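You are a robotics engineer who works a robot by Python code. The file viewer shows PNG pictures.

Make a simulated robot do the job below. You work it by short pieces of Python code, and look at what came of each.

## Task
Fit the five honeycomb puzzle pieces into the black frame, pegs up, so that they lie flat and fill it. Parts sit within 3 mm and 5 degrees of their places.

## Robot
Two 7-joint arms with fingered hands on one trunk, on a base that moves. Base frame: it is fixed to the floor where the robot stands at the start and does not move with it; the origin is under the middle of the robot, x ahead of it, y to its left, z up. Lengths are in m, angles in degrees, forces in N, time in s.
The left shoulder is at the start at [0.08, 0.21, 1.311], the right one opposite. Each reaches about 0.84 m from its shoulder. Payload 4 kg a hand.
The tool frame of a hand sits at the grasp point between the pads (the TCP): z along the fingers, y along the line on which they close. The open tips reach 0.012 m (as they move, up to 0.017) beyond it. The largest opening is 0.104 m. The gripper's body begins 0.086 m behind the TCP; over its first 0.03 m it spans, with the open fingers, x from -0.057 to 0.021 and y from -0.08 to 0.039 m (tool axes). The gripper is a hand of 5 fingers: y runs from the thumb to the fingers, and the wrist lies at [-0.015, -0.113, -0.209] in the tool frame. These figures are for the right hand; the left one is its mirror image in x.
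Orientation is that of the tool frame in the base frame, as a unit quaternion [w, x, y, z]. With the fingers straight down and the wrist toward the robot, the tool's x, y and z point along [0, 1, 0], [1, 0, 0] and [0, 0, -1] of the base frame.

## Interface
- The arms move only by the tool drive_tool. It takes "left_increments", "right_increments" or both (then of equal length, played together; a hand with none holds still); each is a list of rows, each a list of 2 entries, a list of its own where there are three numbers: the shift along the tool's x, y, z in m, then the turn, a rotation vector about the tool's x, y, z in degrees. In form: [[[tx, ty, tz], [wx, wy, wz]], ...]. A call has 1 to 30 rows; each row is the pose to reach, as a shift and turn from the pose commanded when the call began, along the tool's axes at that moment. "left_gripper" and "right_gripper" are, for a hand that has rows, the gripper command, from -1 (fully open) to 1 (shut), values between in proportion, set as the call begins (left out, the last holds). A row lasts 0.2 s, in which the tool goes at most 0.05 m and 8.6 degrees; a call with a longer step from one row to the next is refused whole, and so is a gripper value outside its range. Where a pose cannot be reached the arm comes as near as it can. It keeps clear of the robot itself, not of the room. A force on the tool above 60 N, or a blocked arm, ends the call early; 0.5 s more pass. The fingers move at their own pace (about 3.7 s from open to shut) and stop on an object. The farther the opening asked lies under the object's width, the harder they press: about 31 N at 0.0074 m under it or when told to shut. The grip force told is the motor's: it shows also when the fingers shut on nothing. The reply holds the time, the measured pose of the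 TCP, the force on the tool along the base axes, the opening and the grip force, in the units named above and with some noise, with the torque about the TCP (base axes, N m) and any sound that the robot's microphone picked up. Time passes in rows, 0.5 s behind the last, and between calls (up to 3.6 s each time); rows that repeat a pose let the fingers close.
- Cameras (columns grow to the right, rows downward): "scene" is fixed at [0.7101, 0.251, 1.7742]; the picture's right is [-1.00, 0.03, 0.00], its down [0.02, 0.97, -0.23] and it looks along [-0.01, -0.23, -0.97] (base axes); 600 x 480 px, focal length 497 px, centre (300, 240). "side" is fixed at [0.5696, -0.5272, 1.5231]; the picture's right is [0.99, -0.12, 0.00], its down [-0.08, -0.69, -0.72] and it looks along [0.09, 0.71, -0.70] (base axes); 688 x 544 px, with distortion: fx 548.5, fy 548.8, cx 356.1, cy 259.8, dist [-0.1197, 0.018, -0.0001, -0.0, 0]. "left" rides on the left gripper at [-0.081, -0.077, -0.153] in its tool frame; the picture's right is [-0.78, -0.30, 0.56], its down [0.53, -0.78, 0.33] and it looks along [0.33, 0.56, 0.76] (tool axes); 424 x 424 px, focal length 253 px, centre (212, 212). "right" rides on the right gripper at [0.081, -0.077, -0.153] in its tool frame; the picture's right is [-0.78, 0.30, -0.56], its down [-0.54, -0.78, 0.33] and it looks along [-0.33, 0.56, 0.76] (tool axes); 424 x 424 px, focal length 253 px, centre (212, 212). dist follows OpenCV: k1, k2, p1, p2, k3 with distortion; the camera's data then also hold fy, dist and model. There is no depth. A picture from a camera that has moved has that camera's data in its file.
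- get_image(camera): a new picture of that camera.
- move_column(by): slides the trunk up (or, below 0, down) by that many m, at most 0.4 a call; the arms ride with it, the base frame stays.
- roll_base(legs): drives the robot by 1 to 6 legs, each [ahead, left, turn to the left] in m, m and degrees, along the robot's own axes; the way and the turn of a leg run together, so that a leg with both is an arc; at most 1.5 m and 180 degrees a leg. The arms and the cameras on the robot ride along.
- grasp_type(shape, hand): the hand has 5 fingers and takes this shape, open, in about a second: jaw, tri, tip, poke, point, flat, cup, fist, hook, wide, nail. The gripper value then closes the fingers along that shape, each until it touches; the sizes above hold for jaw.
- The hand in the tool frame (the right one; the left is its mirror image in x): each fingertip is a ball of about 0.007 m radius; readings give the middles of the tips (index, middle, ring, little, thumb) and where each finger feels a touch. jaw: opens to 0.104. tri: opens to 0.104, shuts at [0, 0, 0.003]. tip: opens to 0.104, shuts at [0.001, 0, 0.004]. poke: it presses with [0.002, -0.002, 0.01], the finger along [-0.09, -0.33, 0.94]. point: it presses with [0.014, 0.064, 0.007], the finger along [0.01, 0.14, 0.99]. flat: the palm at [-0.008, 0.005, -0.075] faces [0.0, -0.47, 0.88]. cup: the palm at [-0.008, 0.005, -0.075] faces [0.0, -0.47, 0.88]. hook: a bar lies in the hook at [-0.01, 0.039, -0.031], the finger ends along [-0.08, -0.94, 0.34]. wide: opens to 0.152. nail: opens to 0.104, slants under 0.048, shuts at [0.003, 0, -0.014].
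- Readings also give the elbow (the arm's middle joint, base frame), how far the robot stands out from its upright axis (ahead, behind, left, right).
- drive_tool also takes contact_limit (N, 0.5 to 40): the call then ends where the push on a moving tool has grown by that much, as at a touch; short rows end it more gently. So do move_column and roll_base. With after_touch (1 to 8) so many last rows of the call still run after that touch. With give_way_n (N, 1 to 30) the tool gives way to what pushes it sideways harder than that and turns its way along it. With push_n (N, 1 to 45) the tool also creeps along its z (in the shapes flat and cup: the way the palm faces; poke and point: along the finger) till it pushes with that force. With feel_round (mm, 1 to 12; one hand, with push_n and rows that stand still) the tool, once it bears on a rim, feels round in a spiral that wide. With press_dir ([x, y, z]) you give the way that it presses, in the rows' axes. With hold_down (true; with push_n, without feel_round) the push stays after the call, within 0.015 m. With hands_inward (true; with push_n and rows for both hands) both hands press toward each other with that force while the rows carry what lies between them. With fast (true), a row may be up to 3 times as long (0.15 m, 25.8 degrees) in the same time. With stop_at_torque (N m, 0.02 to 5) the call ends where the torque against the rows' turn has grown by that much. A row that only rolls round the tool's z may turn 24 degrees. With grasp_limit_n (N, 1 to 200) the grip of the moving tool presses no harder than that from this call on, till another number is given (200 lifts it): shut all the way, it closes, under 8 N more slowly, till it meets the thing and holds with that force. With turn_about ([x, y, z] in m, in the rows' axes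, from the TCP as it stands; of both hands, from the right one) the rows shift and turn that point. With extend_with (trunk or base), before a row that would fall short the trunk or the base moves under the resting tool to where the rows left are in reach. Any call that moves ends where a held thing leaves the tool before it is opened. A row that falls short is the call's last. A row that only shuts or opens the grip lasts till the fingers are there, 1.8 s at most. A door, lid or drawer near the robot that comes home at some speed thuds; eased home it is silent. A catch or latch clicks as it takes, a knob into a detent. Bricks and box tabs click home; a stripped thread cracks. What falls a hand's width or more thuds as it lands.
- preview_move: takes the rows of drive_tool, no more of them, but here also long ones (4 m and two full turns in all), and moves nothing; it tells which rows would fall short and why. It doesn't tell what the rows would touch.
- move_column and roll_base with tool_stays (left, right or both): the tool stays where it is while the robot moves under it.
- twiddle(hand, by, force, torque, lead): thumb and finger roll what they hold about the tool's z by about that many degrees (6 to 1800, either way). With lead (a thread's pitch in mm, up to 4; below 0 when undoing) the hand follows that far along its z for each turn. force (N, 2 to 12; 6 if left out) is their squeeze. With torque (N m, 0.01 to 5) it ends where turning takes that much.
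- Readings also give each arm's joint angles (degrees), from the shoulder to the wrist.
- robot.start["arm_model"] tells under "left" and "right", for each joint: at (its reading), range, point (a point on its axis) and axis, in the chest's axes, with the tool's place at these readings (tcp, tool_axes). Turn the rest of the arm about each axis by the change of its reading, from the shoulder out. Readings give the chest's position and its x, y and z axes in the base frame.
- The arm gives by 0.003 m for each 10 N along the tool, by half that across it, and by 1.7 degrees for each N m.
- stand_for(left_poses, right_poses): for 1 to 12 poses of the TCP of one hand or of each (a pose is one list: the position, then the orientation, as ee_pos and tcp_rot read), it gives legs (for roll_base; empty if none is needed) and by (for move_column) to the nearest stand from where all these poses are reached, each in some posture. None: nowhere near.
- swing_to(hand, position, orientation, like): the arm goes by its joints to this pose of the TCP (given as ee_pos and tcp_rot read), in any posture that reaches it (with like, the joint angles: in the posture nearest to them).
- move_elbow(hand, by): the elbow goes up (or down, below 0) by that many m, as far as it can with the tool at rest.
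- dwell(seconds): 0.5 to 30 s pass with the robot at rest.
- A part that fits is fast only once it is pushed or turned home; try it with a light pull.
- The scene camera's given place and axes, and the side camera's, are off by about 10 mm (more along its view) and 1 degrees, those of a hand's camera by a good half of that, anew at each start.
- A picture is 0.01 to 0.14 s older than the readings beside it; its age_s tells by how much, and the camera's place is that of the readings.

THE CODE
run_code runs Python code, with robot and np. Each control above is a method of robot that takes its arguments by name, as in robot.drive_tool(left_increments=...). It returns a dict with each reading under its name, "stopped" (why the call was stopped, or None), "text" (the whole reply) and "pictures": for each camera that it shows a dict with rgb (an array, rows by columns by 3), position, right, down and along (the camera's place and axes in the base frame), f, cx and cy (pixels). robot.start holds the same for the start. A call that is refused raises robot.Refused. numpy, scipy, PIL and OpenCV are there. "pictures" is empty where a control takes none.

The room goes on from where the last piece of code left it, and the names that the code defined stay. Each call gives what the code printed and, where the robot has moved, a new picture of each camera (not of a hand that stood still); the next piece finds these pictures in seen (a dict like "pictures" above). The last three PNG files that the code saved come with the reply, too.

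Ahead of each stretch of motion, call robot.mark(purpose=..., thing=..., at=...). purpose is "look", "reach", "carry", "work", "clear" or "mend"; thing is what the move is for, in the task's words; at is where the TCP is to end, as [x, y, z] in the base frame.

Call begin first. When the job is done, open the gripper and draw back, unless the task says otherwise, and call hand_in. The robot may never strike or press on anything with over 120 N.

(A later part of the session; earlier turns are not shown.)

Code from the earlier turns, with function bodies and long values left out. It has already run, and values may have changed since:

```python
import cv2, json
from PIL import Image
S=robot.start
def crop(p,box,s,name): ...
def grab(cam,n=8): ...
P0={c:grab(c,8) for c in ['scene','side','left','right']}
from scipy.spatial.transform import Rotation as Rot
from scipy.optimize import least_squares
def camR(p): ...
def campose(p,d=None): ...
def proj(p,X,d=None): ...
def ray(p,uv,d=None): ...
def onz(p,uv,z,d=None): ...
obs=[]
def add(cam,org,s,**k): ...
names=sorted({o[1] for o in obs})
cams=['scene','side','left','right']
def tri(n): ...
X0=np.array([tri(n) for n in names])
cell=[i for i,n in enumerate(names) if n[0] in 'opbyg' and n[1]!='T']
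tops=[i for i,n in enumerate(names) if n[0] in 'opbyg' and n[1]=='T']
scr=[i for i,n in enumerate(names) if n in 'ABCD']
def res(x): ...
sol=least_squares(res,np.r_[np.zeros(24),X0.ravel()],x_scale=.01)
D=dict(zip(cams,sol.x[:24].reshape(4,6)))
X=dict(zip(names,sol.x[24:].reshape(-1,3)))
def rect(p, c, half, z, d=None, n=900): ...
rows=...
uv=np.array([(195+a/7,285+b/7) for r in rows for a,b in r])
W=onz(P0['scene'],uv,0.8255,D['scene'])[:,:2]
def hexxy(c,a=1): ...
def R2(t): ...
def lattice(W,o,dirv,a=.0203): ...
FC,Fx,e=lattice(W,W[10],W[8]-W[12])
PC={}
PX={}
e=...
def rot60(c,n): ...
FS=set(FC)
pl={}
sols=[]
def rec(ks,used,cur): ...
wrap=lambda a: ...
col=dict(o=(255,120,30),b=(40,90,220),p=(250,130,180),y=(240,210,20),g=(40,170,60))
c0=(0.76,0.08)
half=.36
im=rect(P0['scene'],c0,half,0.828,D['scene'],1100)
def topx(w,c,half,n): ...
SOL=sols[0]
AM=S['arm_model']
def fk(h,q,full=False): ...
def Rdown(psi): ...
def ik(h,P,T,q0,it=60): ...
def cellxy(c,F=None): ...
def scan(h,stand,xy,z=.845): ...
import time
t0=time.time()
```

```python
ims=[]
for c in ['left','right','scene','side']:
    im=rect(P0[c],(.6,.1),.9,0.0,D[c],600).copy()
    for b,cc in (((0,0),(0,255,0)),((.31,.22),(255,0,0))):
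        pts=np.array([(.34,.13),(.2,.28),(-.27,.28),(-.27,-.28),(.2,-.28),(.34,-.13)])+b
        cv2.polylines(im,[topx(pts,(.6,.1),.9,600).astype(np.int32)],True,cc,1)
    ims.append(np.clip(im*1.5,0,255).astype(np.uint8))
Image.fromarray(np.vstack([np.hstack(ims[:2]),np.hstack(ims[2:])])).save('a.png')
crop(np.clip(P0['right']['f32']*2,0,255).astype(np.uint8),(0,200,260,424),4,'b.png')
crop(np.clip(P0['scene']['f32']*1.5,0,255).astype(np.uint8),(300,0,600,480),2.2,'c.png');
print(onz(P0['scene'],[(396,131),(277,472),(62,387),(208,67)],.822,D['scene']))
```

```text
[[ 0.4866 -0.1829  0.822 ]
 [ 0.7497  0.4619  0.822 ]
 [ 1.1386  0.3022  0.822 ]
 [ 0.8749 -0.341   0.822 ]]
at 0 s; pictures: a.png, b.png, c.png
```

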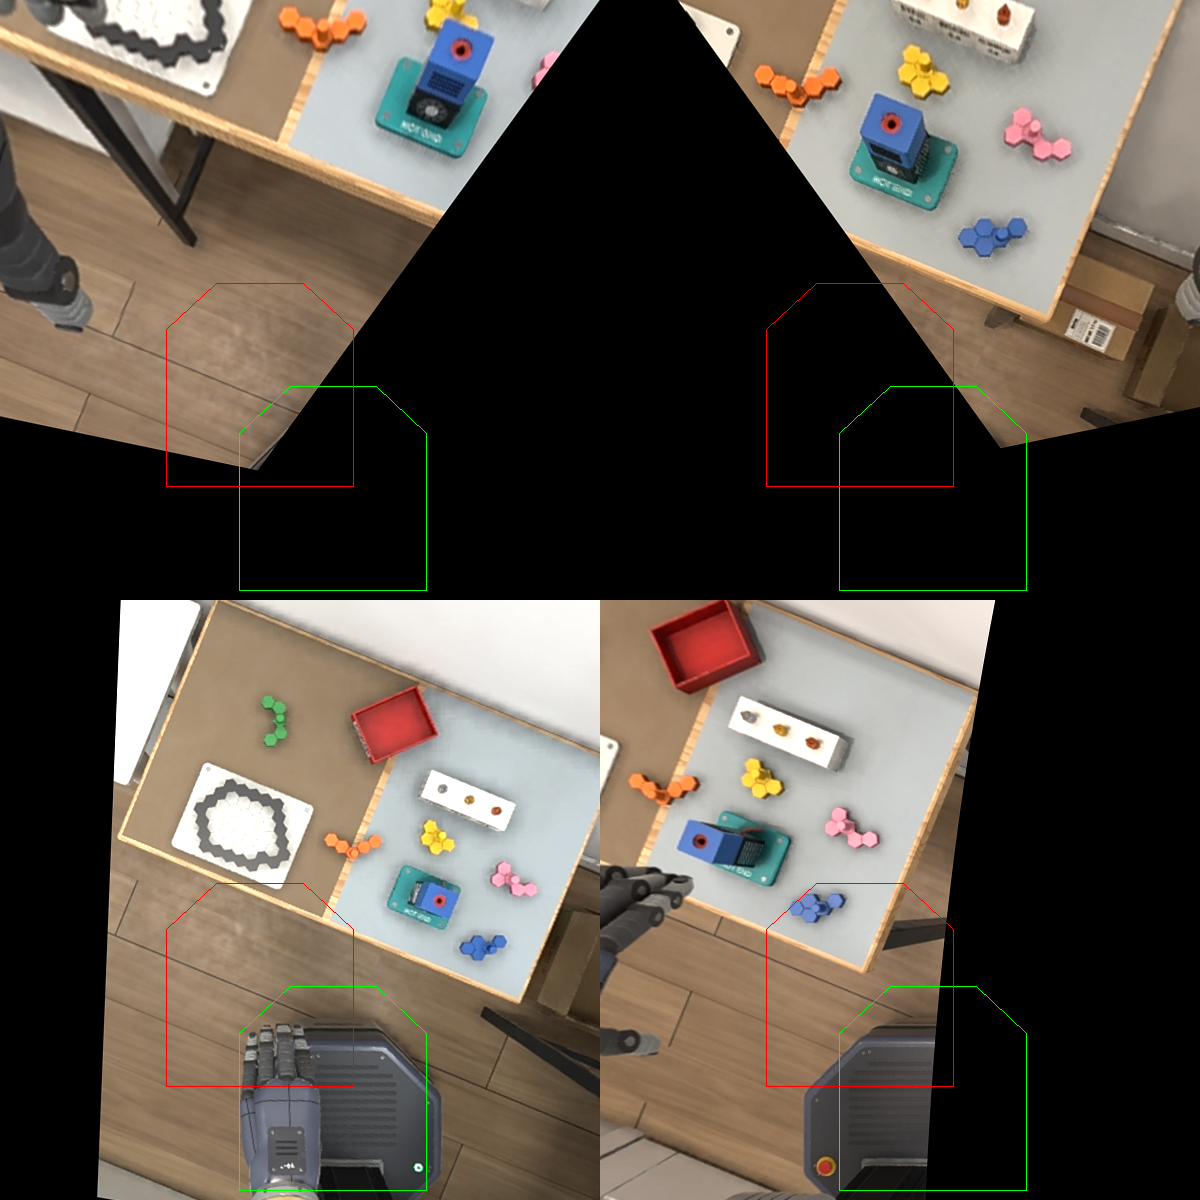

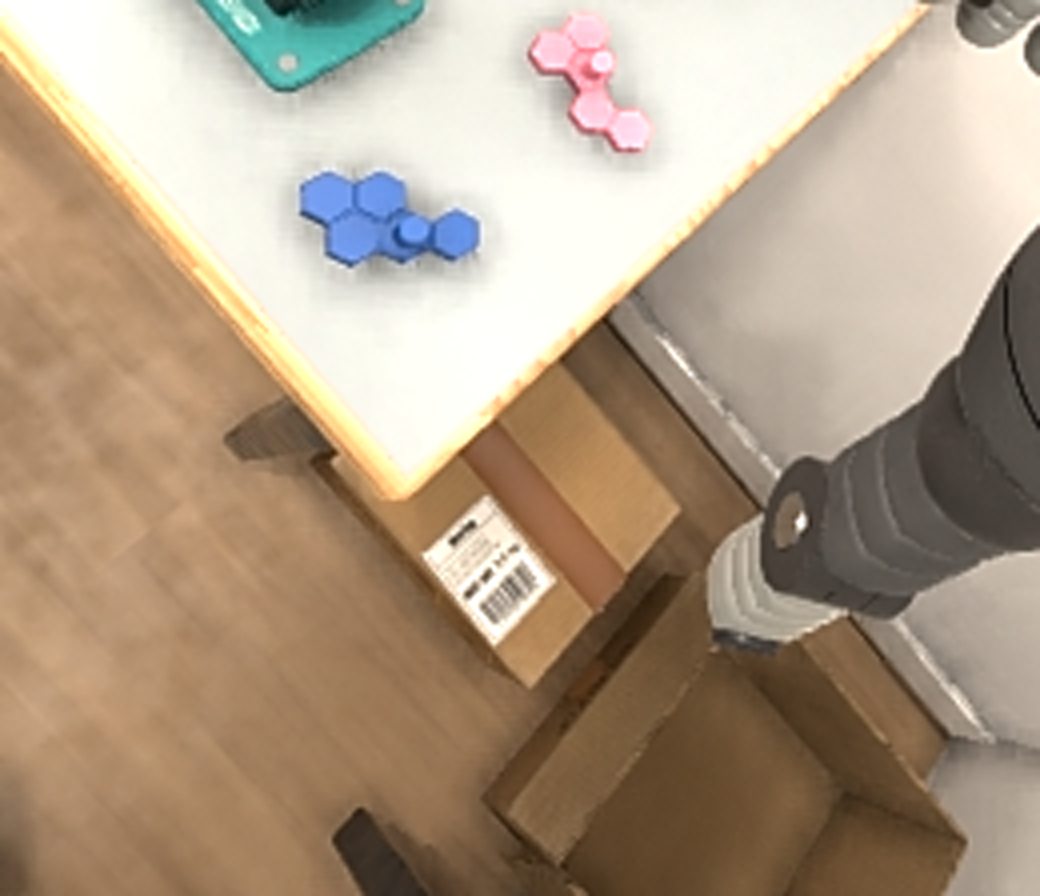

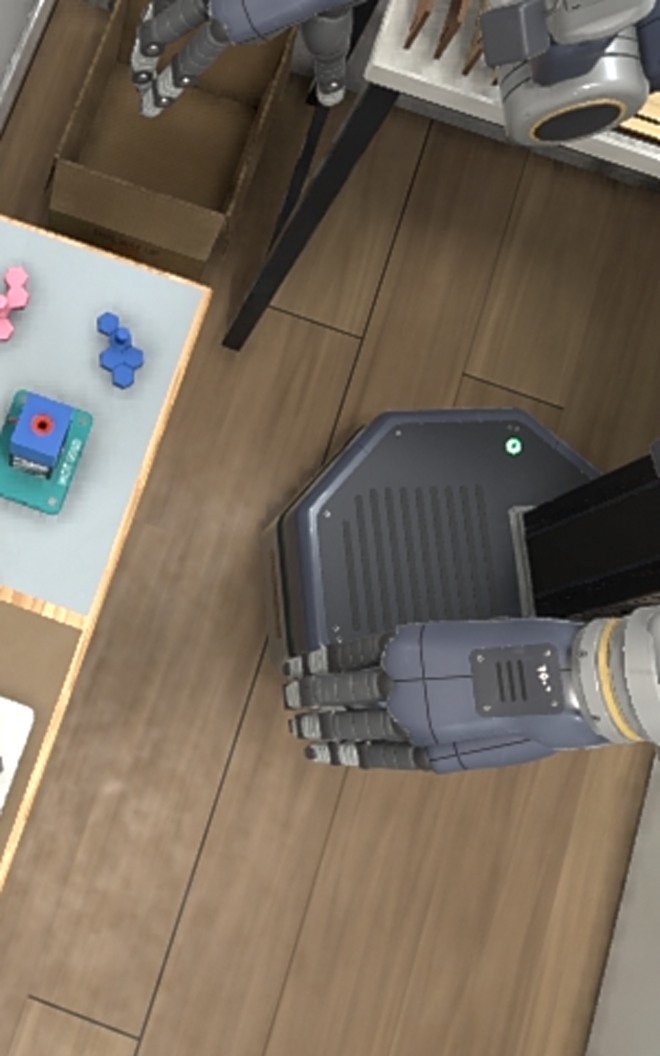

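```python
plan=dict(g=(-30,123),o=(75,-110),p=(-125,215),b=(-35,127),y=(-112,203))
def pathtest(st,order='gopby',verbose=False):
    bx,by,hd,up=st; Rb=Rot.from_euler('z',hd,degrees=True).as_matrix(); o=np.array([bx,by,1.3097+up])
    q=np.array(AM['right']['at']); cur=np.r_[Rb@np.array(AM['right']['tcp'])+o,hd]; out=[]
    for k in order:
        for w in (np.r_[PX[k][:2],.845,plan[k][0]],np.r_[cellxy(SOL[k][1])[0],.848,sum(plan[k])]):
            for s in np.linspace(0,1,12)[1:]:
                x=cur+(w-cur)*s; q,e,m=ik('right',Rb.T@(x[:3]-o),Rdown(x[3]-hd),q,14)
            cur=w; out.append(int(m) if e<1e-3 else -1)
            if verbose: print(k,q.round(),(Rb@fk('right',q,True)[2][3]+o).round(2))
    return out
for st in [(.32,.26,15,0),(.32,.26,15,.07),(.3,.24,15,0),(.3,.24,15,.05),(.28,.22,20,0),(.3,.26,10,0),(.3,.24,20,0.0),(.3,.24,20,0.05)]:
    print(st,pathtest(st))
pathtest((.3,.24,15,0),verbose=True)
```

```text
(0.32, 0.26, 15, 0) [47, 30, 17, 21, 18, 23, 33, 23, 10, 28]
(0.32, 0.26, 15, 0.07) [45, 41, 28, 32, 28, 33, 34, 33, 21, 38]
(0.3, 0.24, 15, 0) [48, 33, 20, 23, 19, 25, 31, 25, 10, 29]
(0.3, 0.24, 15, 0.05) [41, 40, 28, 31, 24, 33, 33, 32, 17, 37]
(0.28, 0.22, 20, 0) [49, 33, 21, 24, 20, 25, 30, 26, 10, 30]
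(0.3, 0.26, 10, 0) [48, 33, 21, 25, 22, 25, 34, 25, 12, 28]
(0.3, 0.24, 20, 0.0) [47, 30, 18, 22, 18, 24, 31, 23, 10, 28]
(0.3, 0.24, 20, 0.05) [47, 38, 26, 29, 25, 31, 32, 31, 17, 36]
g [-14.  33.   8.  54. -36. -66.  60.] [0.56 0.13 1.05]
g [  8.  24. -13.  68.  41. -82. -76.] [0.53 0.07 1.03]
o [ 39.   4.  -8.  91.  38. -94. -88.] [0.43 0.05 1.01]
o [-21.  25. -21.  67. -28. -91.  89.] [0.52 0.12 1.03]
p [ -2.  14.  47.  84. -48. -96.  92.] [0.48 0.09 1.02]
p [-13.  19.  24.  75.  29. -90. -84.] [0.5  0.1  1.02]
b [ 37. -34.  26. 114.  23. -47. -15.] [0.26 0.13 1.07]
b [ -5.  15.  11.  79.  34. -89. -82.] [0.48 0.08 1.02]
y [   3.   15.   15.   79.  -40. -104.  104.] [0.49 0.07 1.02]
y [-10.  12.  10.  83.  34. -85. -76.] [0.47 0.08 1.01]
at 0 s; pictures: none, as the robot has not moved
```

```python
robot.mark(purpose='reach',thing='green puzzle piece',at=[0.94,0.204,0.845])
r=robot.roll_base(legs=[[0.34,0.21,15]]); print(r['stopped'],r['robot x, y, heading'])
r=robot.move_column(by=0.06); print(r['stopped'])
r=robot.grasp_type(shape='tip',hand='right'); print(r['text'])
```

```text
None [0.3087, 0.2536, 15.1]
None
time_s: 5.4
left_ee_pos: [0.7037, 0.5653, 1.1657]
left_tcp_rot: [-0.001, 0.609, 0.793, 0.0]
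left_ft_force: [-0.9, -0.5, -0.6]
left_torque: [0.03, -0.04, -0.03]
left_opening: 0.1038
left_finger_force: 0.0
left_shape: jaw
left_fingertips: [[-0.0061, 0.0584, 0.0032], [0.0109, 0.0591, 0.0039], [0.0281, 0.0607, -0.0001], [0.0432, 0.0571, -0.0189], [-0.0002, -0.0589, 0.0028]]
left_joint angles: [4.0, 31.0, -2.7, 120.0, 2.3, -113.9, 0.5]
left_elbow: [0.4632, 0.52, 1.104]
right_ee_pos: [0.869, 0.2229, 1.1988]
right_tcp_rot: [-0.001, 0.609, 0.793, 0.0]
right_ft_force: [0.3, 0.4, -0.4]
right_torque: [-0.01, 0.02, 0.03]
right_opening: 0.103
right_finger_force: 0.0
right_shape: tip
right_fingertips: [[0.0008, 0.0577, 0.0034], [-0.0091, -0.0042, -0.0466], [-0.0248, -0.0065, -0.0516], [-0.0354, -0.0101, -0.0562], [0.0003, -0.0583, 0.0015]]
right_joint angles: [3.7, 45.2, -9.5, 103.7, 3.8, -111.3, 8.0]
right_elbow: [0.6358, 0.1055, 1.1475]
trunk travel left (down, up): [-0.746, 0.094]
robot x, y, heading: [0.3087, 0.2536, 15.1]
stands out: [0.6, 0.27, 0.279, 0.279]
chest position: [0.3126, 0.2533, 1.3712]
chest axes: [[0.9659, 0.2589, -0.0026], [-0.2589, 0.9659, 0.0], [0.0025, 0.0007, 1.0]]
at 5 s; pictures: scene, right, left, side
```

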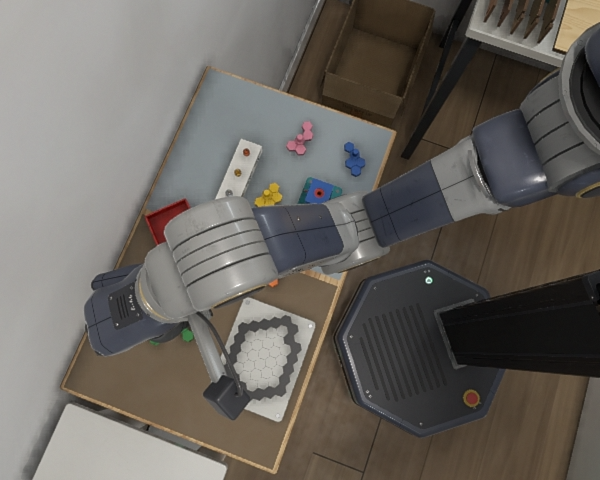

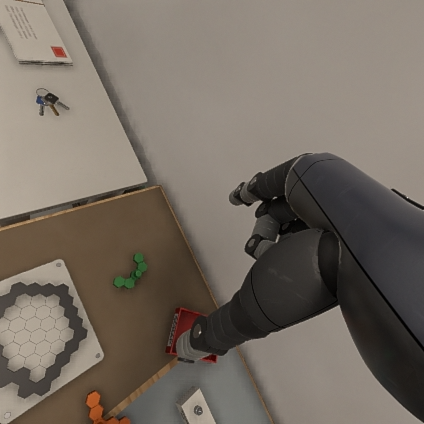

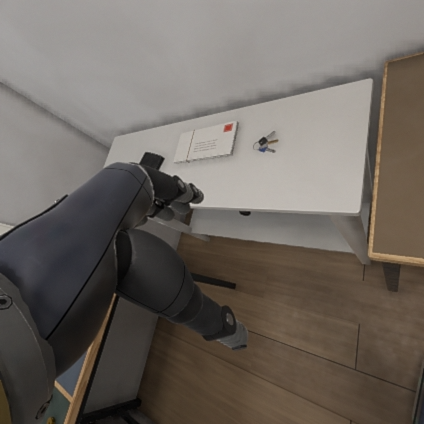

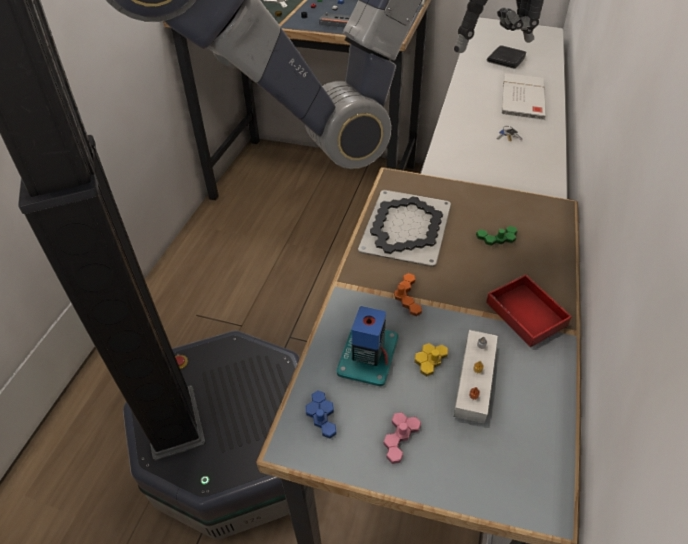

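```python
def grab(cam,n=8,v=False):
    ps=[robot.get_image(camera=cam)['pictures'][cam] for i in range(n)]
    p=dict(ps[-1]); p['f32']=np.mean([q['rgb'].astype(np.float32) for q in ps],0); p['rgb']=np.clip(p['f32']+.5,0,255).astype(np.uint8)
    for k in ('position','right','down','along'):
        p[k]=np.mean([q[k] for q in ps],0)
        if v: print(k,p[k],np.std([q[k] for q in ps],0))
    p['cam']=cam
    return p
def qR(q): return Rot.from_quat([q[1],q[2],q[3],q[0]]).as_matrix()
def pose(r): return np.array(r['right_ee_pos'],float),qR(r['right_tcp_rot'])
def yaw(R): return np.degrees(np.arctan2(R[1,1],R[0,1]))
V={}
V['v0']=P0['right']; V['v0']['r']=S
V['v1']=grab('right',8,True); V['v1']['r']=r
last=r
for k in V:
    P,R=pose(V[k]['r']); print(R.T@(V[k]['position']-P), (R.T@camR(V[k])).T.ravel())
def show(r):
    P,R=pose(r)
    print('stop',r['stopped'],'| P',P,'yaw %.2f'%yaw(R),'z',R[:,2],'F',r['right_ft_force'],'open',r['right_opening'],'grip',r['right_finger_force'],'q',r['right_joint angles'])
def rows_for(way,v=0.04,w=7.5,ease=True):
    # way: list of (x,y,z,yaw); smooth path through the waypoints with rounded corners
    P,R=pose(last); y0=yaw(R)
    W=np.array([np.r_[P,y0]]+[np.array(a,float) for a in way])
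    d=np.maximum(np.linalg.norm(np.diff(W[:,:3],axis=0),axis=1)/v,np.abs(np.diff(W[:,3]))/w); s=np.r_[0,np.cumsum(np.maximum(d,1e-6))]
    t=np.linspace(0,s[-1],600); Q=np.c_[[np.interp(t,s,W[:,i]) for i in range(4)]].T
    if len(way)>1:
        m=max(1,int(600*min(0.8/s[-1],.2))); E=np.r_[2*Q[0]-Q[m:0:-1],Q,2*Q[-1]-Q[-2:-m-2:-1]]
        Q=np.c_[[np.convolve(E[:,i],np.ones(2*m+1)/(2*m+1),'valid') for i in range(4)]].T
    n=int(np.ceil(s[-1]+(1.0 if ease else 0))); st=np.ones(max(n,1))
    if ease and n>2: st[0]=st[-1]=.5
    u=np.cumsum(st)/st.sum()*s[-1]
    tilt=Rot.from_matrix(Rdown(y0).T@R).as_rotvec(); rows=[]
    for a in u:
        x=np.array([np.interp(a,t,Q[:,i]) for i in range(4)])
        T=Rdown(x[3])@Rot.from_rotvec(tilt*(1-a/s[-1])).as_matrix()
        rows.append([(R.T@(x[:3]-P)).tolist(),Rot.from_matrix(R.T@T).as_rotvec(degrees=True).tolist()])
    return rows
def gv(op): return float(np.clip(1-2*op/0.104,-1,1))
def drive(rows,op=None,**k):
    global last
    if op is not None: k['right_gripper']=gv(op)
    last=robot.drive_tool(right_increments=rows,**k); show(last); return last
def go(way,op=None,v=.04,w=7.5,**k): return drive(rows_for(way,v,w),op,**k)
def snap(n,N=8): V[n]=grab('right',N); V[n]['r']=last; return V[n]
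go([(0.915,0.21,0.99,-12)],op=0.045); snap('v2'); print(last['text'])
```

```text
position [0.7738 0.2834 1.3525] [0. 0. 0.]
right [ 0.4879 -0.673   0.556 ] [0. 0. 0.]
down [-0.6124 -0.7177 -0.3315] [0. 0. 0.]
along [ 0.6221 -0.1788 -0.7622] [0. 0. 0.]
[ 0.0817 -0.0771 -0.1529] [-0.7756  0.2958 -0.5577 -0.5347 -0.7775  0.3311 -0.3356  0.555   0.7612]
[ 0.0833 -0.0766 -0.1535] [-0.7752  0.297  -0.5576 -0.5359 -0.7764  0.3316 -0.3345  0.5558  0.761 ]
stop None | P [0.9135 0.2096 0.9916] yaw -12.18 z [ 0.0041 -0.0019 -1.    ] F [-0.2, -0.6, 0.2] open 0.0438 grip 0.1 q [0.2, 24.7, -11.0, 83.6, -17.8, -77.9, 37.3]
time_s: 7.9
left_ee_pos: [0.7037, 0.5653, 1.1657]
left_tcp_rot: [-0.001, 0.609, 0.793, 0.0]
left_ft_force: [0.9, 1.1, 0.4]
left_torque: [-0.01, 0.03, 0.0]
left_opening: 0.1038
left_finger_force: 0.0
left_shape: jaw
left_fingertips: [[-0.0061, 0.0584, 0.0032], [0.0109, 0.0591, 0.0039], [0.0281, 0.0607, -0.0001], [0.0432, 0.0571, -0.0189], [-0.0002, -0.0589, 0.0028]]
left_joint angles: [3.9, 31.0, -2.7, 119.9, 2.3, -113.9, 0.5]
left_elbow: [0.4632, 0.52, 1.104]
right_ee_pos: [0.9135, 0.2096, 0.9916]
right_tcp_rot: [0.002, 0.778, 0.628, 0.001]
right_ft_force: [-0.2, -0.6, 0.2]
right_torque: [-0.02, -0.03, 0.01]
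right_opening: 0.0438
right_finger_force: 0.1
right_shape: tip
right_fingertips: [[0.0003, 0.0289, 0.0036], [-0.0085, -0.0043, -0.0469], [-0.0248, -0.0071, -0.0544], [-0.0368, -0.0081, -0.062], [0.0002, -0.0315, 0.0037]]
right_joint angles: [0.2, 24.7, -11.0, 83.6, -17.8, -77.9, 37.3]
right_elbow: [0.5433, 0.0941, 1.0903]
right joints allow a turn about the tool's z of: [110.0, -150.0]
trunk travel left (down, up): [-0.746, 0.094]
robot x, y, heading: [0.3087, 0.2536, 15.1]
stands out: [0.624, 0.27, 0.279, 0.275]
chest position: [0.3124, 0.2533, 1.3712]
chest axes: [[0.9659, 0.2589, -0.0025], [-0.2589, 0.9659, -0.0001], [0.0024, 0.0007, 1.0]]
at 8 s; pictures: scene, right, side
```

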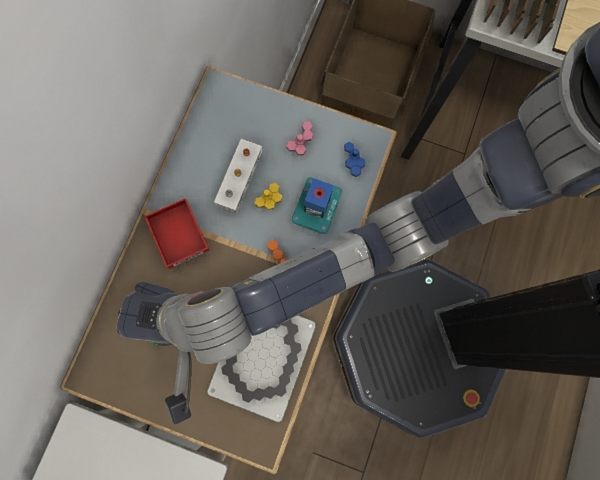

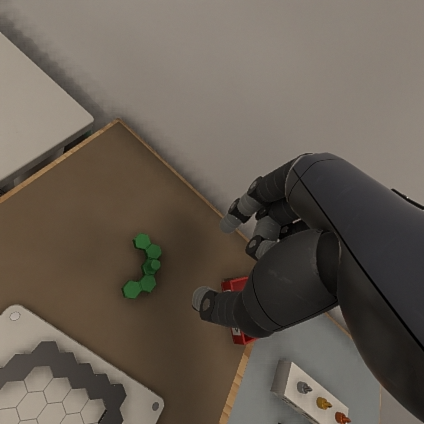

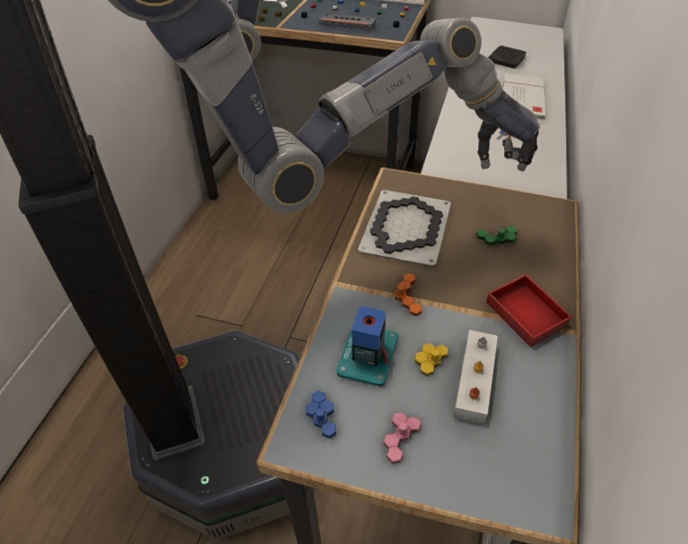

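```python
for p in (V['v2'],seen['right'],S['pictures']['right']):
    P,R=pose(last if p is not S['pictures']['right'] else S); print(p['position'],R.T@(p['position']-P), (R.T@camR(p)).T.ravel())
print(last['pictures'].keys())
for k,p in last['pictures'].items(): print(k,p['position'])
crop(V['v2'],(105,220,185,310),11,'a.png')
crop(V['v1'],(0,240,170,424),5.5,'b.png')
crop(V['v2'],(0,294,180,424),6,'c.png');
```

```text
[0.8536 0.3051 1.1432] [ 0.0806 -0.078  -0.152 ] [-0.777   0.2965 -0.5552 -0.5339 -0.7777  0.3318 -0.3334  0.5543  0.7626]
[0.8536 0.3051 1.1432] [ 0.0806 -0.078  -0.152 ] [-0.777   0.2965 -0.5552 -0.5339 -0.7777  0.3318 -0.3334  0.5543  0.7626]
[ 0.4558 -0.0906  1.2928] [ 0.0817 -0.0771 -0.1529] [-0.7756  0.2958 -0.5577 -0.5347 -0.7775  0.3311 -0.3356  0.555   0.7612]
dict_keys([])
at 8 s; pictures: a.png, b.png, c.png
```

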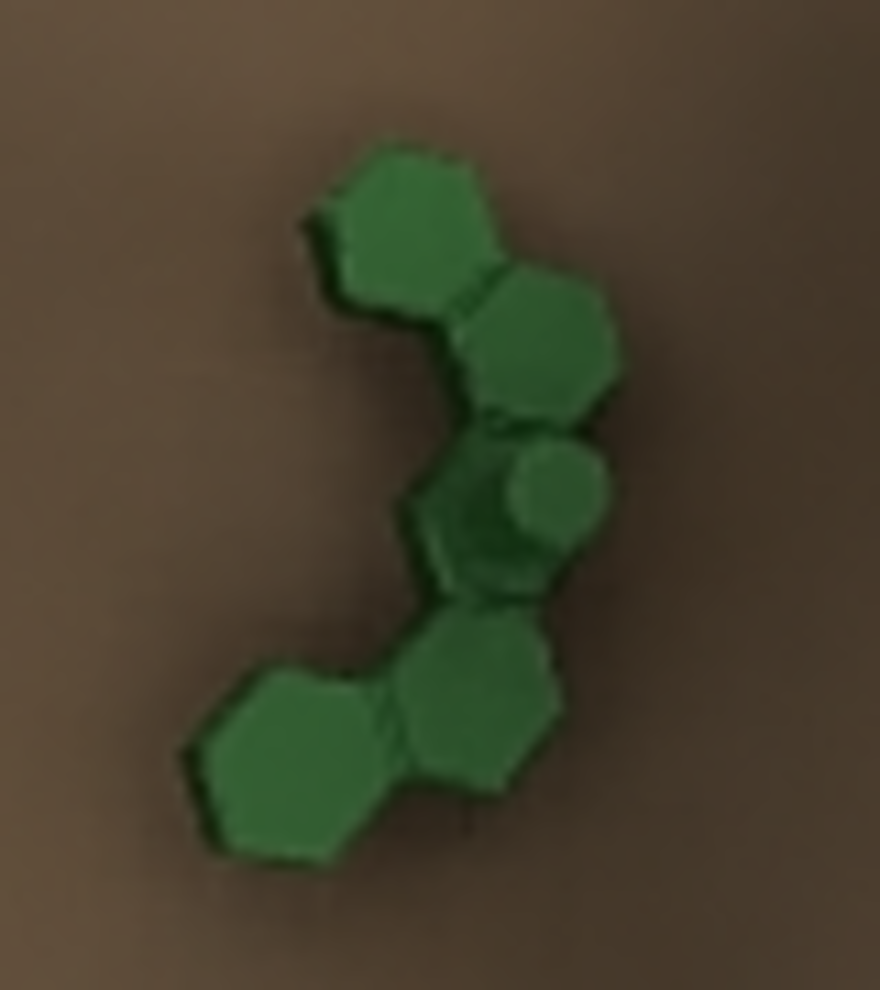

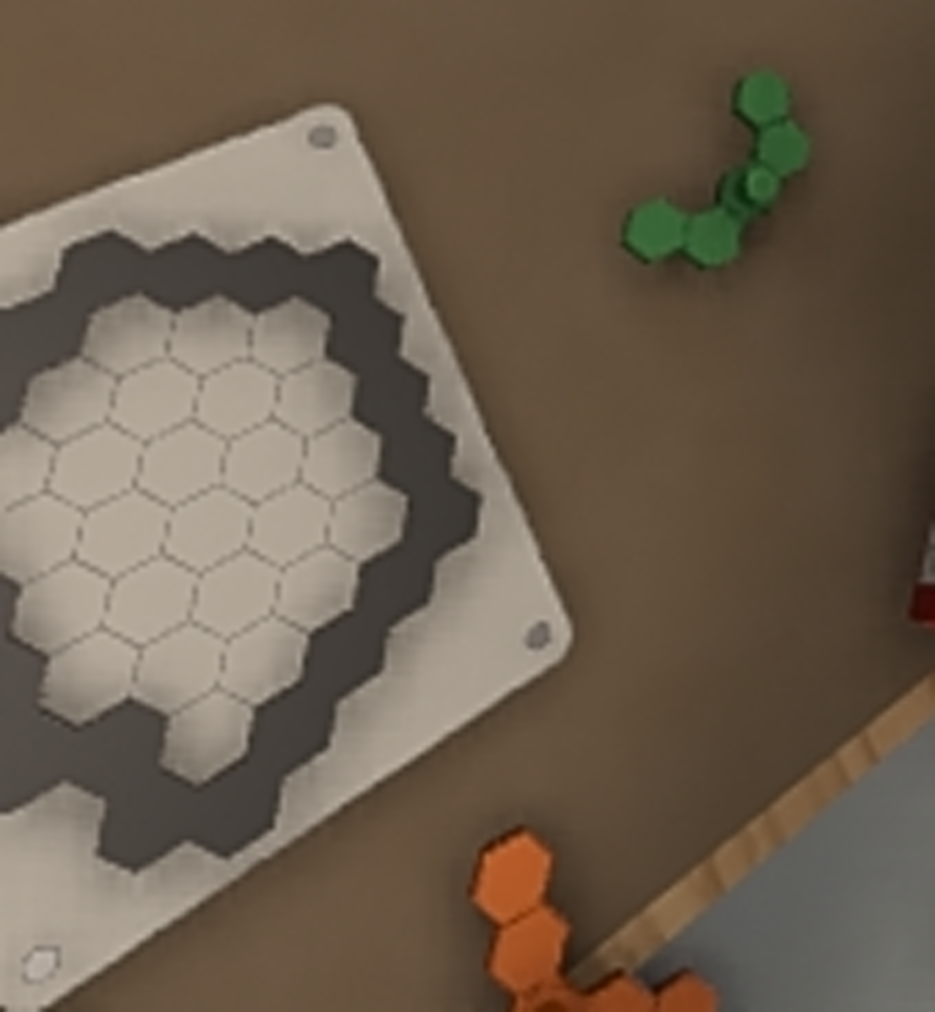

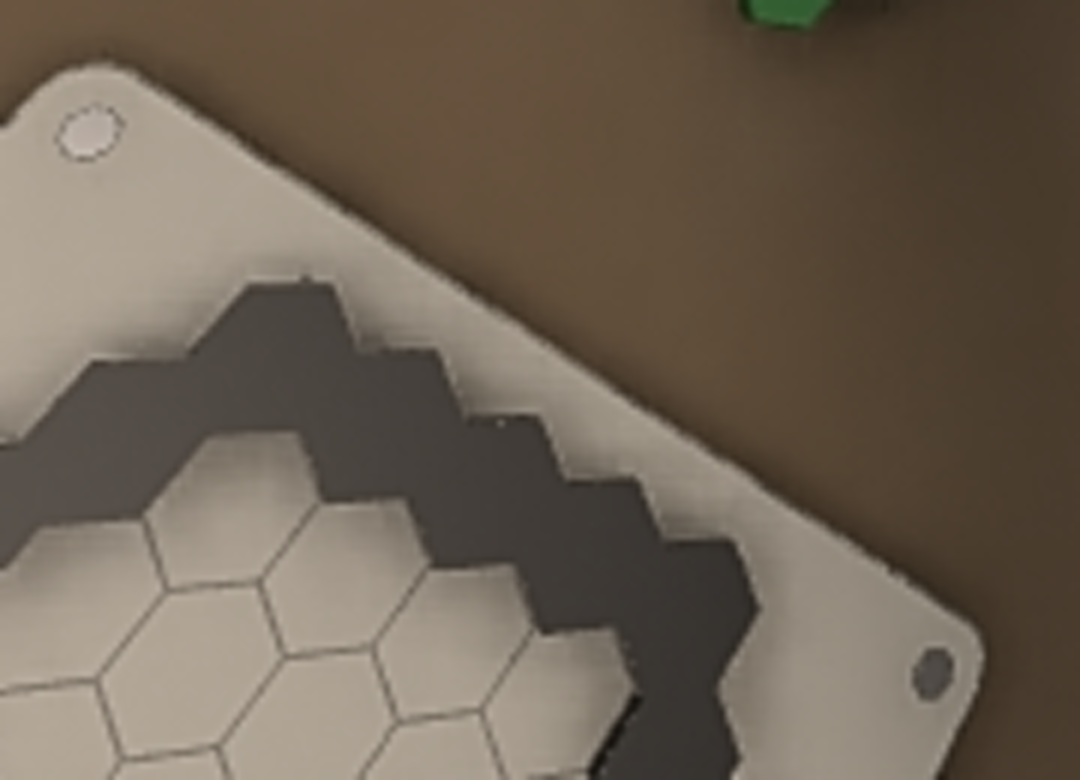

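```python
obs=[(('v0' if c=='right' else c),n,uv) for c,n,uv in obs]
add('v1',(0,240),5.5,D=(322,136),A=(539,636),B=(41,963),g0=(764,95),g1=(784,146),gT=(760,183),g3=(712,240),g4=(657,231),o4=(513,877),o3=(529,947))
add('v2',(0,294),6,D=(90,132),A=(933,674))
add('v2',(105,220),11,g0=(411,231),g1=(538,346),gT=(558,491),g3=(476,697),g4=(298,767))
for c in ('scene','side','left'): V[c]=P0[c]
def ba():
    global D,X,names
    names=sorted({o[1] for o in obs}); vs=sorted({o[0] for o in obs}); hv=[v for v in vs if v[0]=='v']
    cell=[i for i,n in enumerate(names) if n[0] in 'opbyg' and n[1]!='T']
    tops=[i for i,n in enumerate(names) if n[0] in 'opbyg' and n[1]=='T']
    scr=[i for i,n in enumerate(names) if n in 'ABCD']
    G={v:([names.index(o[1]) for o in obs if o[0]==v],np.array([o[2] for o in obs if o[0]==v])) for v in vs}
    nh=len(hv)
    def res(x):
        D=x[:24].reshape(4,6); E=x[24:24+6*nh].reshape(-1,6); X=x[24+6*nh:].reshape(-1,3); r=[]
        for v in vs:
            d=D[3]+E[hv.index(v)] if v in hv else D[cams.index(v)]
            r.append(((proj(V[v],X[G[v][0]],d)-G[v][1])/.3).ravel())
        for i in range(4):
            k=1 if i<2 else .55
            r+=[D[i,:3]/(np.array([.006,.006,.012])*k),D[i,3:]/(np.radians(.6)*k)]
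        r.append((E/np.r_[[.0003]*3,[.001]*3]).ravel())
        for g in (cell,tops,scr): r.append((X[g,2]-X[g,2].mean())/.0003)
        return np.concatenate(r)
    s=least_squares(res,np.r_[np.ravel([D[c] for c in cams]),np.zeros(6*nh),np.ravel([X[n] for n in names])],x_scale=.01)
    sd=np.sqrt(np.diag(np.linalg.inv(s.jac.T@s.jac)))
    D=dict(zip(cams,s.x[:24].reshape(4,6))); X=dict(zip(names,s.x[24+6*nh:].reshape(-1,3)))
    print('rms',np.sqrt(np.mean(s.fun[:2*len(obs)]**2))*.3)
    for c in cams: print(c,D[c][:3],np.degrees(D[c][3:]))
    print('sd',sd[18:21],np.degrees(sd[21:24]))
    for n in ('A','D','g0','g4','gT','oT','pT','bT','yT'): print(n,X[n],sd[24+6*nh:].reshape(-1,3)[names.index(n)])
ba()
```

```text
rms 0.20762636434320533
scene [-0.0001  0.005   0.0027] [-0.5999  1.0186  0.3239]
side [ 0.0031 -0.0062  0.0164] [-0.5059 -0.1061 -0.2385]
left [-0.0007  0.0029 -0.0147] [0.0074 0.1469 0.1664]
right [-0.0033  0.0004  0.0012] [-0.3336 -0.444  -0.2321]
sd [0.0022 0.0017 0.0027] [0.0959 0.1477 0.085 ]
A [0.7909 0.1625 0.8302] [0.0016 0.0015 0.003 ]
D [0.8556 0.3197 0.8302] [0.0016 0.0016 0.003 ]
g0 [0.961  0.2255 0.8331] [0.0016 0.0016 0.003 ]
g4 [0.9008 0.2212 0.833 ] [0.0016 0.0015 0.003 ]
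gT [0.9325 0.2062 0.8485] [0.0016 0.0015 0.003 ]
oT [0.7219 0.0906 0.8485] [0.0016 0.0015 0.003 ]
pT [ 0.6807 -0.161   0.8483] [0.0017 0.0015 0.003 ]
bT [ 0.5714 -0.1268  0.8483] [0.0017 0.0015 0.003 ]
yT [ 0.7494 -0.0465  0.8484] [0.0017 0.0015 0.003 ]
at 8 s; pictures: none, as the robot has not moved
```

```python
go([(0.9325,0.2062,0.876,-30)],op=0.032); snap('v3'); print(last['right_fingertips'])
crop(V['v3'],(120,170,280,330),6,'a.png')
V['s3']=grab('side'); V['s3']['r']=last
crop(V['s3'],(460,180,540,260),12,'b.png');
```

```text
stop None | P [0.9319 0.2065 0.8748] yaw -29.84 z [-0.0007 -0.0027 -1.    ] F [-0.2, -1.0, 0.5] open 0.0303 grip 0.1 q [-4.6, 28.2, -9.9, 56.0, -29.2, -66.1, 66.9]
[[0.0003, 0.023, 0.0047], [-0.0082, -0.0043, -0.0471], [-0.0248, -0.0071, -0.0544], [-0.0367, -0.0081, -0.0618], [0.0003, -0.0242, 0.0035]]
at 9 s; pictures: scene, right, side, a.png, b.png
```

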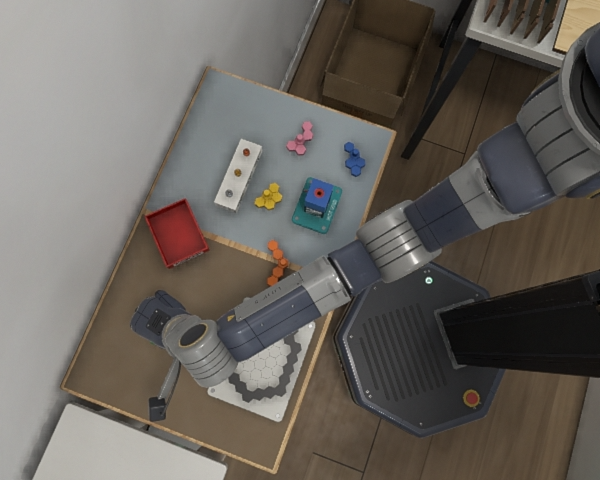

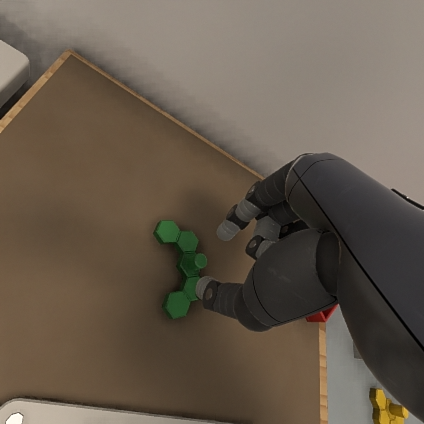

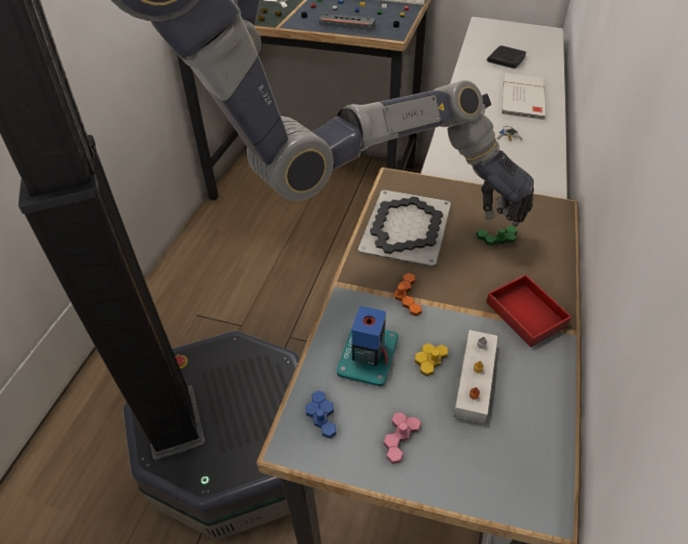

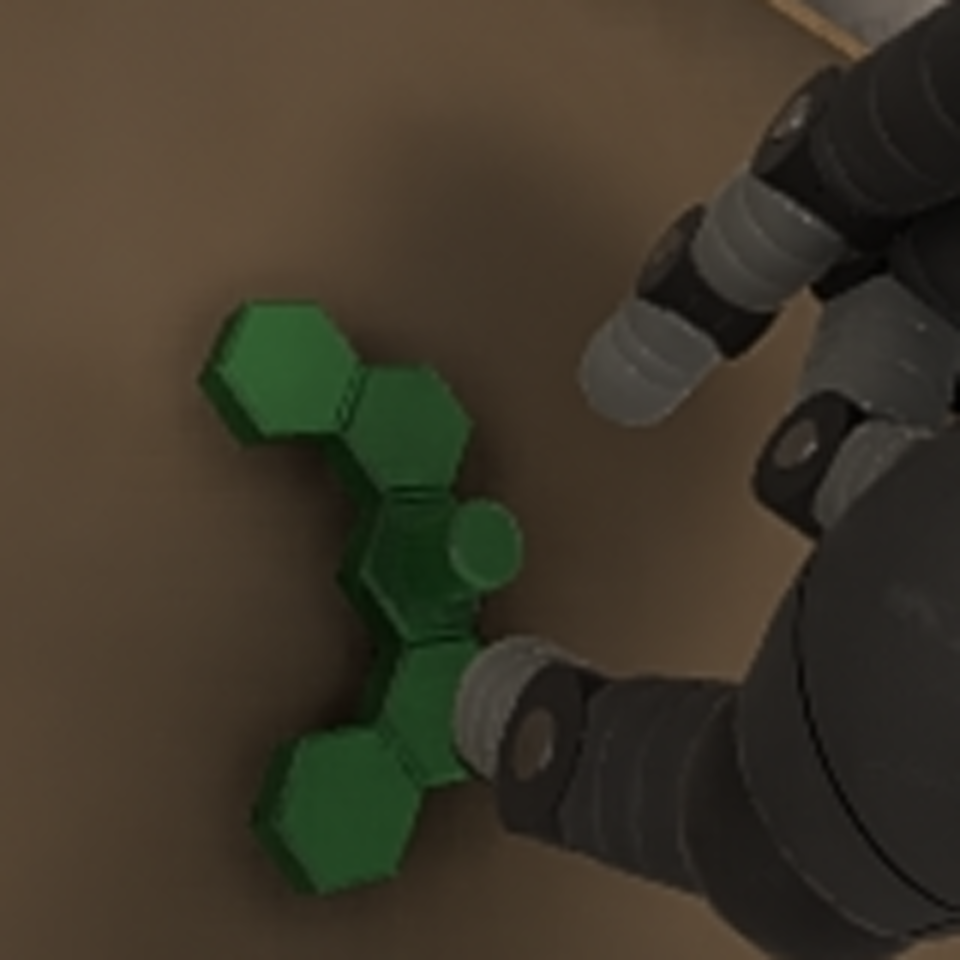

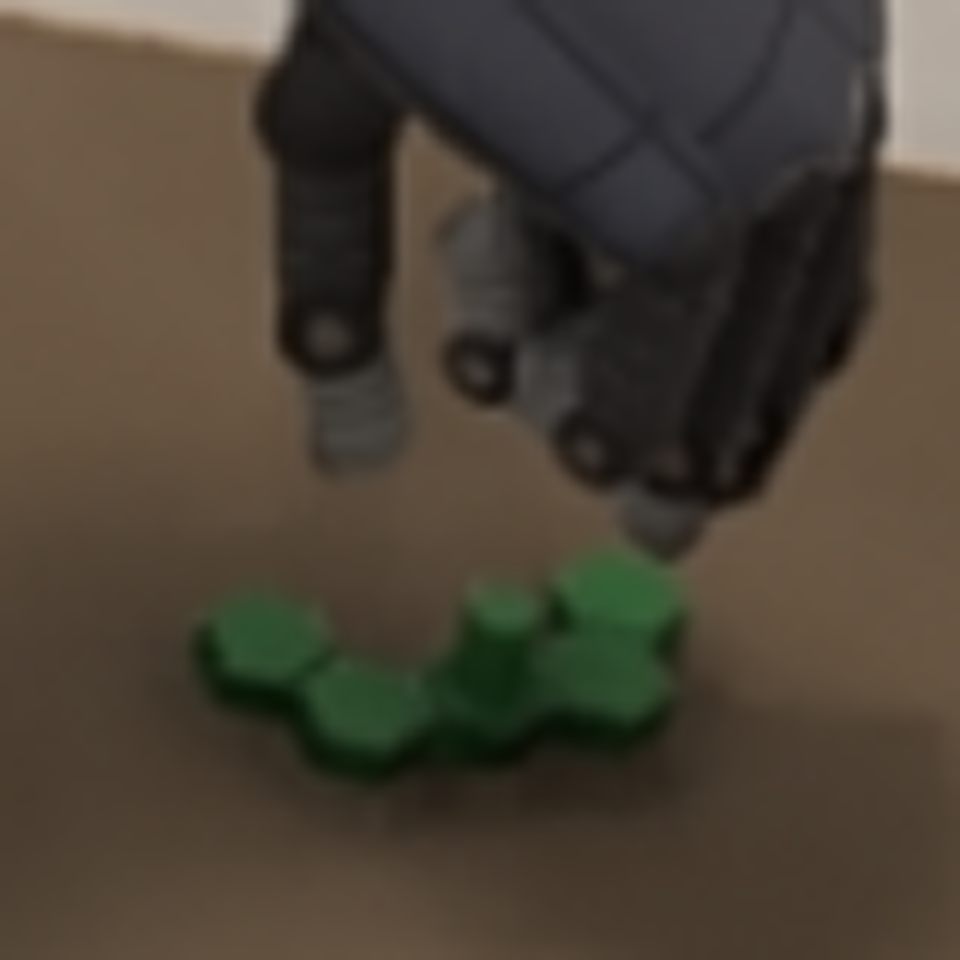

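```python
add('v3',(120,170),6,g0=(287,368),g1=(407,426),gT=(485,544),g4=(344,805))
known=[]
def tipw(r,i): P,R=pose(r); return P+R@np.array(r['right_fingertips'][i])
def addk(v,org,s,r,**k):
    for n,(a,b) in k.items(): known.append((v,tipw(r,{'i':0,'t':4}[n]),np.array([org[0]+a/s,org[1]+b/s]),1.2 if v[0]=='v' else .6))
addk('v3',(120,170),6,last,i=(632,374),t=(525,708))
addk('side',(460,180),12,last,i=(662,516),t=(358,428))
for v,w,uv,sg in known: print(v,uv,proj(V[v],w,D['right' if v[0]=='v' else v]))
def ba():
    global D,X,names,EV
    names=sorted({o[1] for o in obs}); vs=sorted({o[0] for o in obs}); hv=[v for v in vs if v[0]=='v']
    cell=[i for i,n in enumerate(names) if n[0] in 'opbyg' and n[1]!='T']
    tops=[i for i,n in enumerate(names) if n[0] in 'opbyg' and n[1]=='T']
    scr=[i for i,n in enumerate(names) if n in 'ABCD']
    G={v:([names.index(o[1]) for o in obs if o[0]==v],np.array([o[2] for o in obs if o[0]==v])) for v in vs}
    nh=len(hv)
    def res(x):
        D=x[:24].reshape(4,6); E=x[24:24+6*nh].reshape(-1,6); X=x[24+6*nh:].reshape(-1,3); r=[]
        dd=lambda v: D[3]+E[hv.index(v)] if v in hv else D[cams.index(v)]
        for v in vs: r.append(((proj(V[v],X[G[v][0]],dd(v))-G[v][1])/.3).ravel())
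        for v,w,uv,sg in known: r.append((proj(V[v],w,dd(v))[0]-uv)/sg)
        for i in range(4):
            k=1 if i<2 else .55
            r+=[D[i,:3]/(np.array([.006,.006,.012])*k),D[i,3:]/(np.radians(.6)*k)]
        r.append((E/np.r_[[.0004]*3,[.001]*3]).ravel())
        for g in (cell,tops,scr): r.append((X[g,2]-X[g,2].mean())/.0003)
        return np.concatenate(r)
    s=least_squares(res,np.r_[np.ravel([D[c] for c in cams]),np.zeros(6*nh),np.ravel([X[n] for n in names])],x_scale=.01)
    sd=np.sqrt(np.diag(np.linalg.inv(s.jac.T@s.jac)))
    D=dict(zip(cams,s.x[:24].reshape(4,6))); X=dict(zip(names,s.x[24+6*nh:].reshape(-1,3))); EV=dict(zip(hv,s.x[24:24+6*nh].reshape(-1,6)))
    print('rms',np.sqrt(np.mean(s.fun[:2*len(obs)]**2))*.3,s.fun[2*len(obs):2*len(obs)+2*len(known)])
    for c in cams: print(c,D[c][:3],np.degrees(D[c][3:]))
    print('sd',sd[18:21],np.degrees(sd[21:24])); print(EV)
    for n in ('A','D','g0','g4','gT','oT','pT','bT','yT'): print(n,X[n],sd[24+6*nh:].reshape(-1,3)[names.index(n)])
ba()
def circ(o,p,w,rad,d,org,s,c=(255,0,0)):
    R,t=campose(p,d); v=w-t; v/=np.linalg.norm(v); a=np.cross(v,[0,0,1.]); a/=np.linalg.norm(a); b=np.cross(v,a)
    th=np.linspace(0,2*np.pi,40); uv=(proj(p,w+rad*(np.outer(np.cos(th),a)+np.outer(np.sin(th),b)),d)-org)*s
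    cv2.polylines(o,[uv.astype(np.int32)],True,c,1)
o=crop(V['v3'],(120,170,280,330),6,'a.png')
for i in (0,4): circ(o,V['v3'],tipw(last,i),.007 if i==0 else .0085,D['right'],(120,170),6)
Image.fromarray(o).save('a.png')
o=crop(V['s3'],(460,180,540,260),12,'b.png')
for i in (0,4): circ(o,V['s3'],tipw(last,i),.007 if i==0 else .0085,D['side'],(460,180),12)
Image.fromarray(o).save('b.png')
p=V['v3'];P,R=pose(last);print(R.T@(p['position']-P))
```

```text
v3 [225.3333 232.3333] [[223.7771 233.256 ]]
v3 [207.5 288. ] [[205.9482 289.2257]]
side [515.1667 223.    ] [[516.1426 225.1504]]
side [489.8333 215.6667] [[490.9336 217.9109]]
rms 0.21079670521820756 [-0.2764 -0.4547 -0.3759  0.6053  0.159  -0.0161  0.3386  0.1661]
scene [-0.0012  0.0047  0.0061] [-0.5888  0.9769  0.3637]
side [ 0.0045 -0.0032  0.0172] [-0.55   -0.0788 -0.2245]
left [ 0.0014  0.0026 -0.0115] [0.0302 0.2066 0.1857]
right [-0.0044  0.0015  0.005 ] [-0.302  -0.3567 -0.2118]
sd [0.0009 0.0007 0.0011] [0.0868 0.1114 0.0857]
{'v0': array([-0.    ,  0.0002,  0.0001,  0.0001, -0.0004, -0.0009]), 'v1': array([-0.    ,  0.0003,  0.    , -0.0013,  0.0003,  0.0005]), 'v2': array([-0.    , -0.0008,  0.    ,  0.0015,  0.    ,  0.0005]), 'v3': array([-0.    ,  0.0004, -0.0001, -0.0005, -0.0001, -0.0003])}
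A [0.7927 0.1612 0.8259] [0.0006 0.0006 0.0008]
D [0.8575 0.3185 0.8259] [0.0006 0.0007 0.0009]
g0 [0.963  0.2241 0.8289] [0.0005 0.0006 0.0008]
g4 [0.9031 0.2201 0.8285] [0.0005 0.0006 0.0008]
gT [0.9344 0.2046 0.8446] [0.0005 0.0006 0.0008]
oT [0.7236 0.0891 0.8445] [0.0006 0.0007 0.0008]
pT [ 0.6822 -0.1626  0.8443] [0.0008 0.0008 0.0008]
bT [ 0.5728 -0.1283  0.8442] [0.0008 0.0008 0.0008]
yT [ 0.7511 -0.0481  0.8443] [0.0007 0.0007 0.0008]
[ 0.0813 -0.0769 -0.1534]
at 9 s; pictures: a.png, b.png
```

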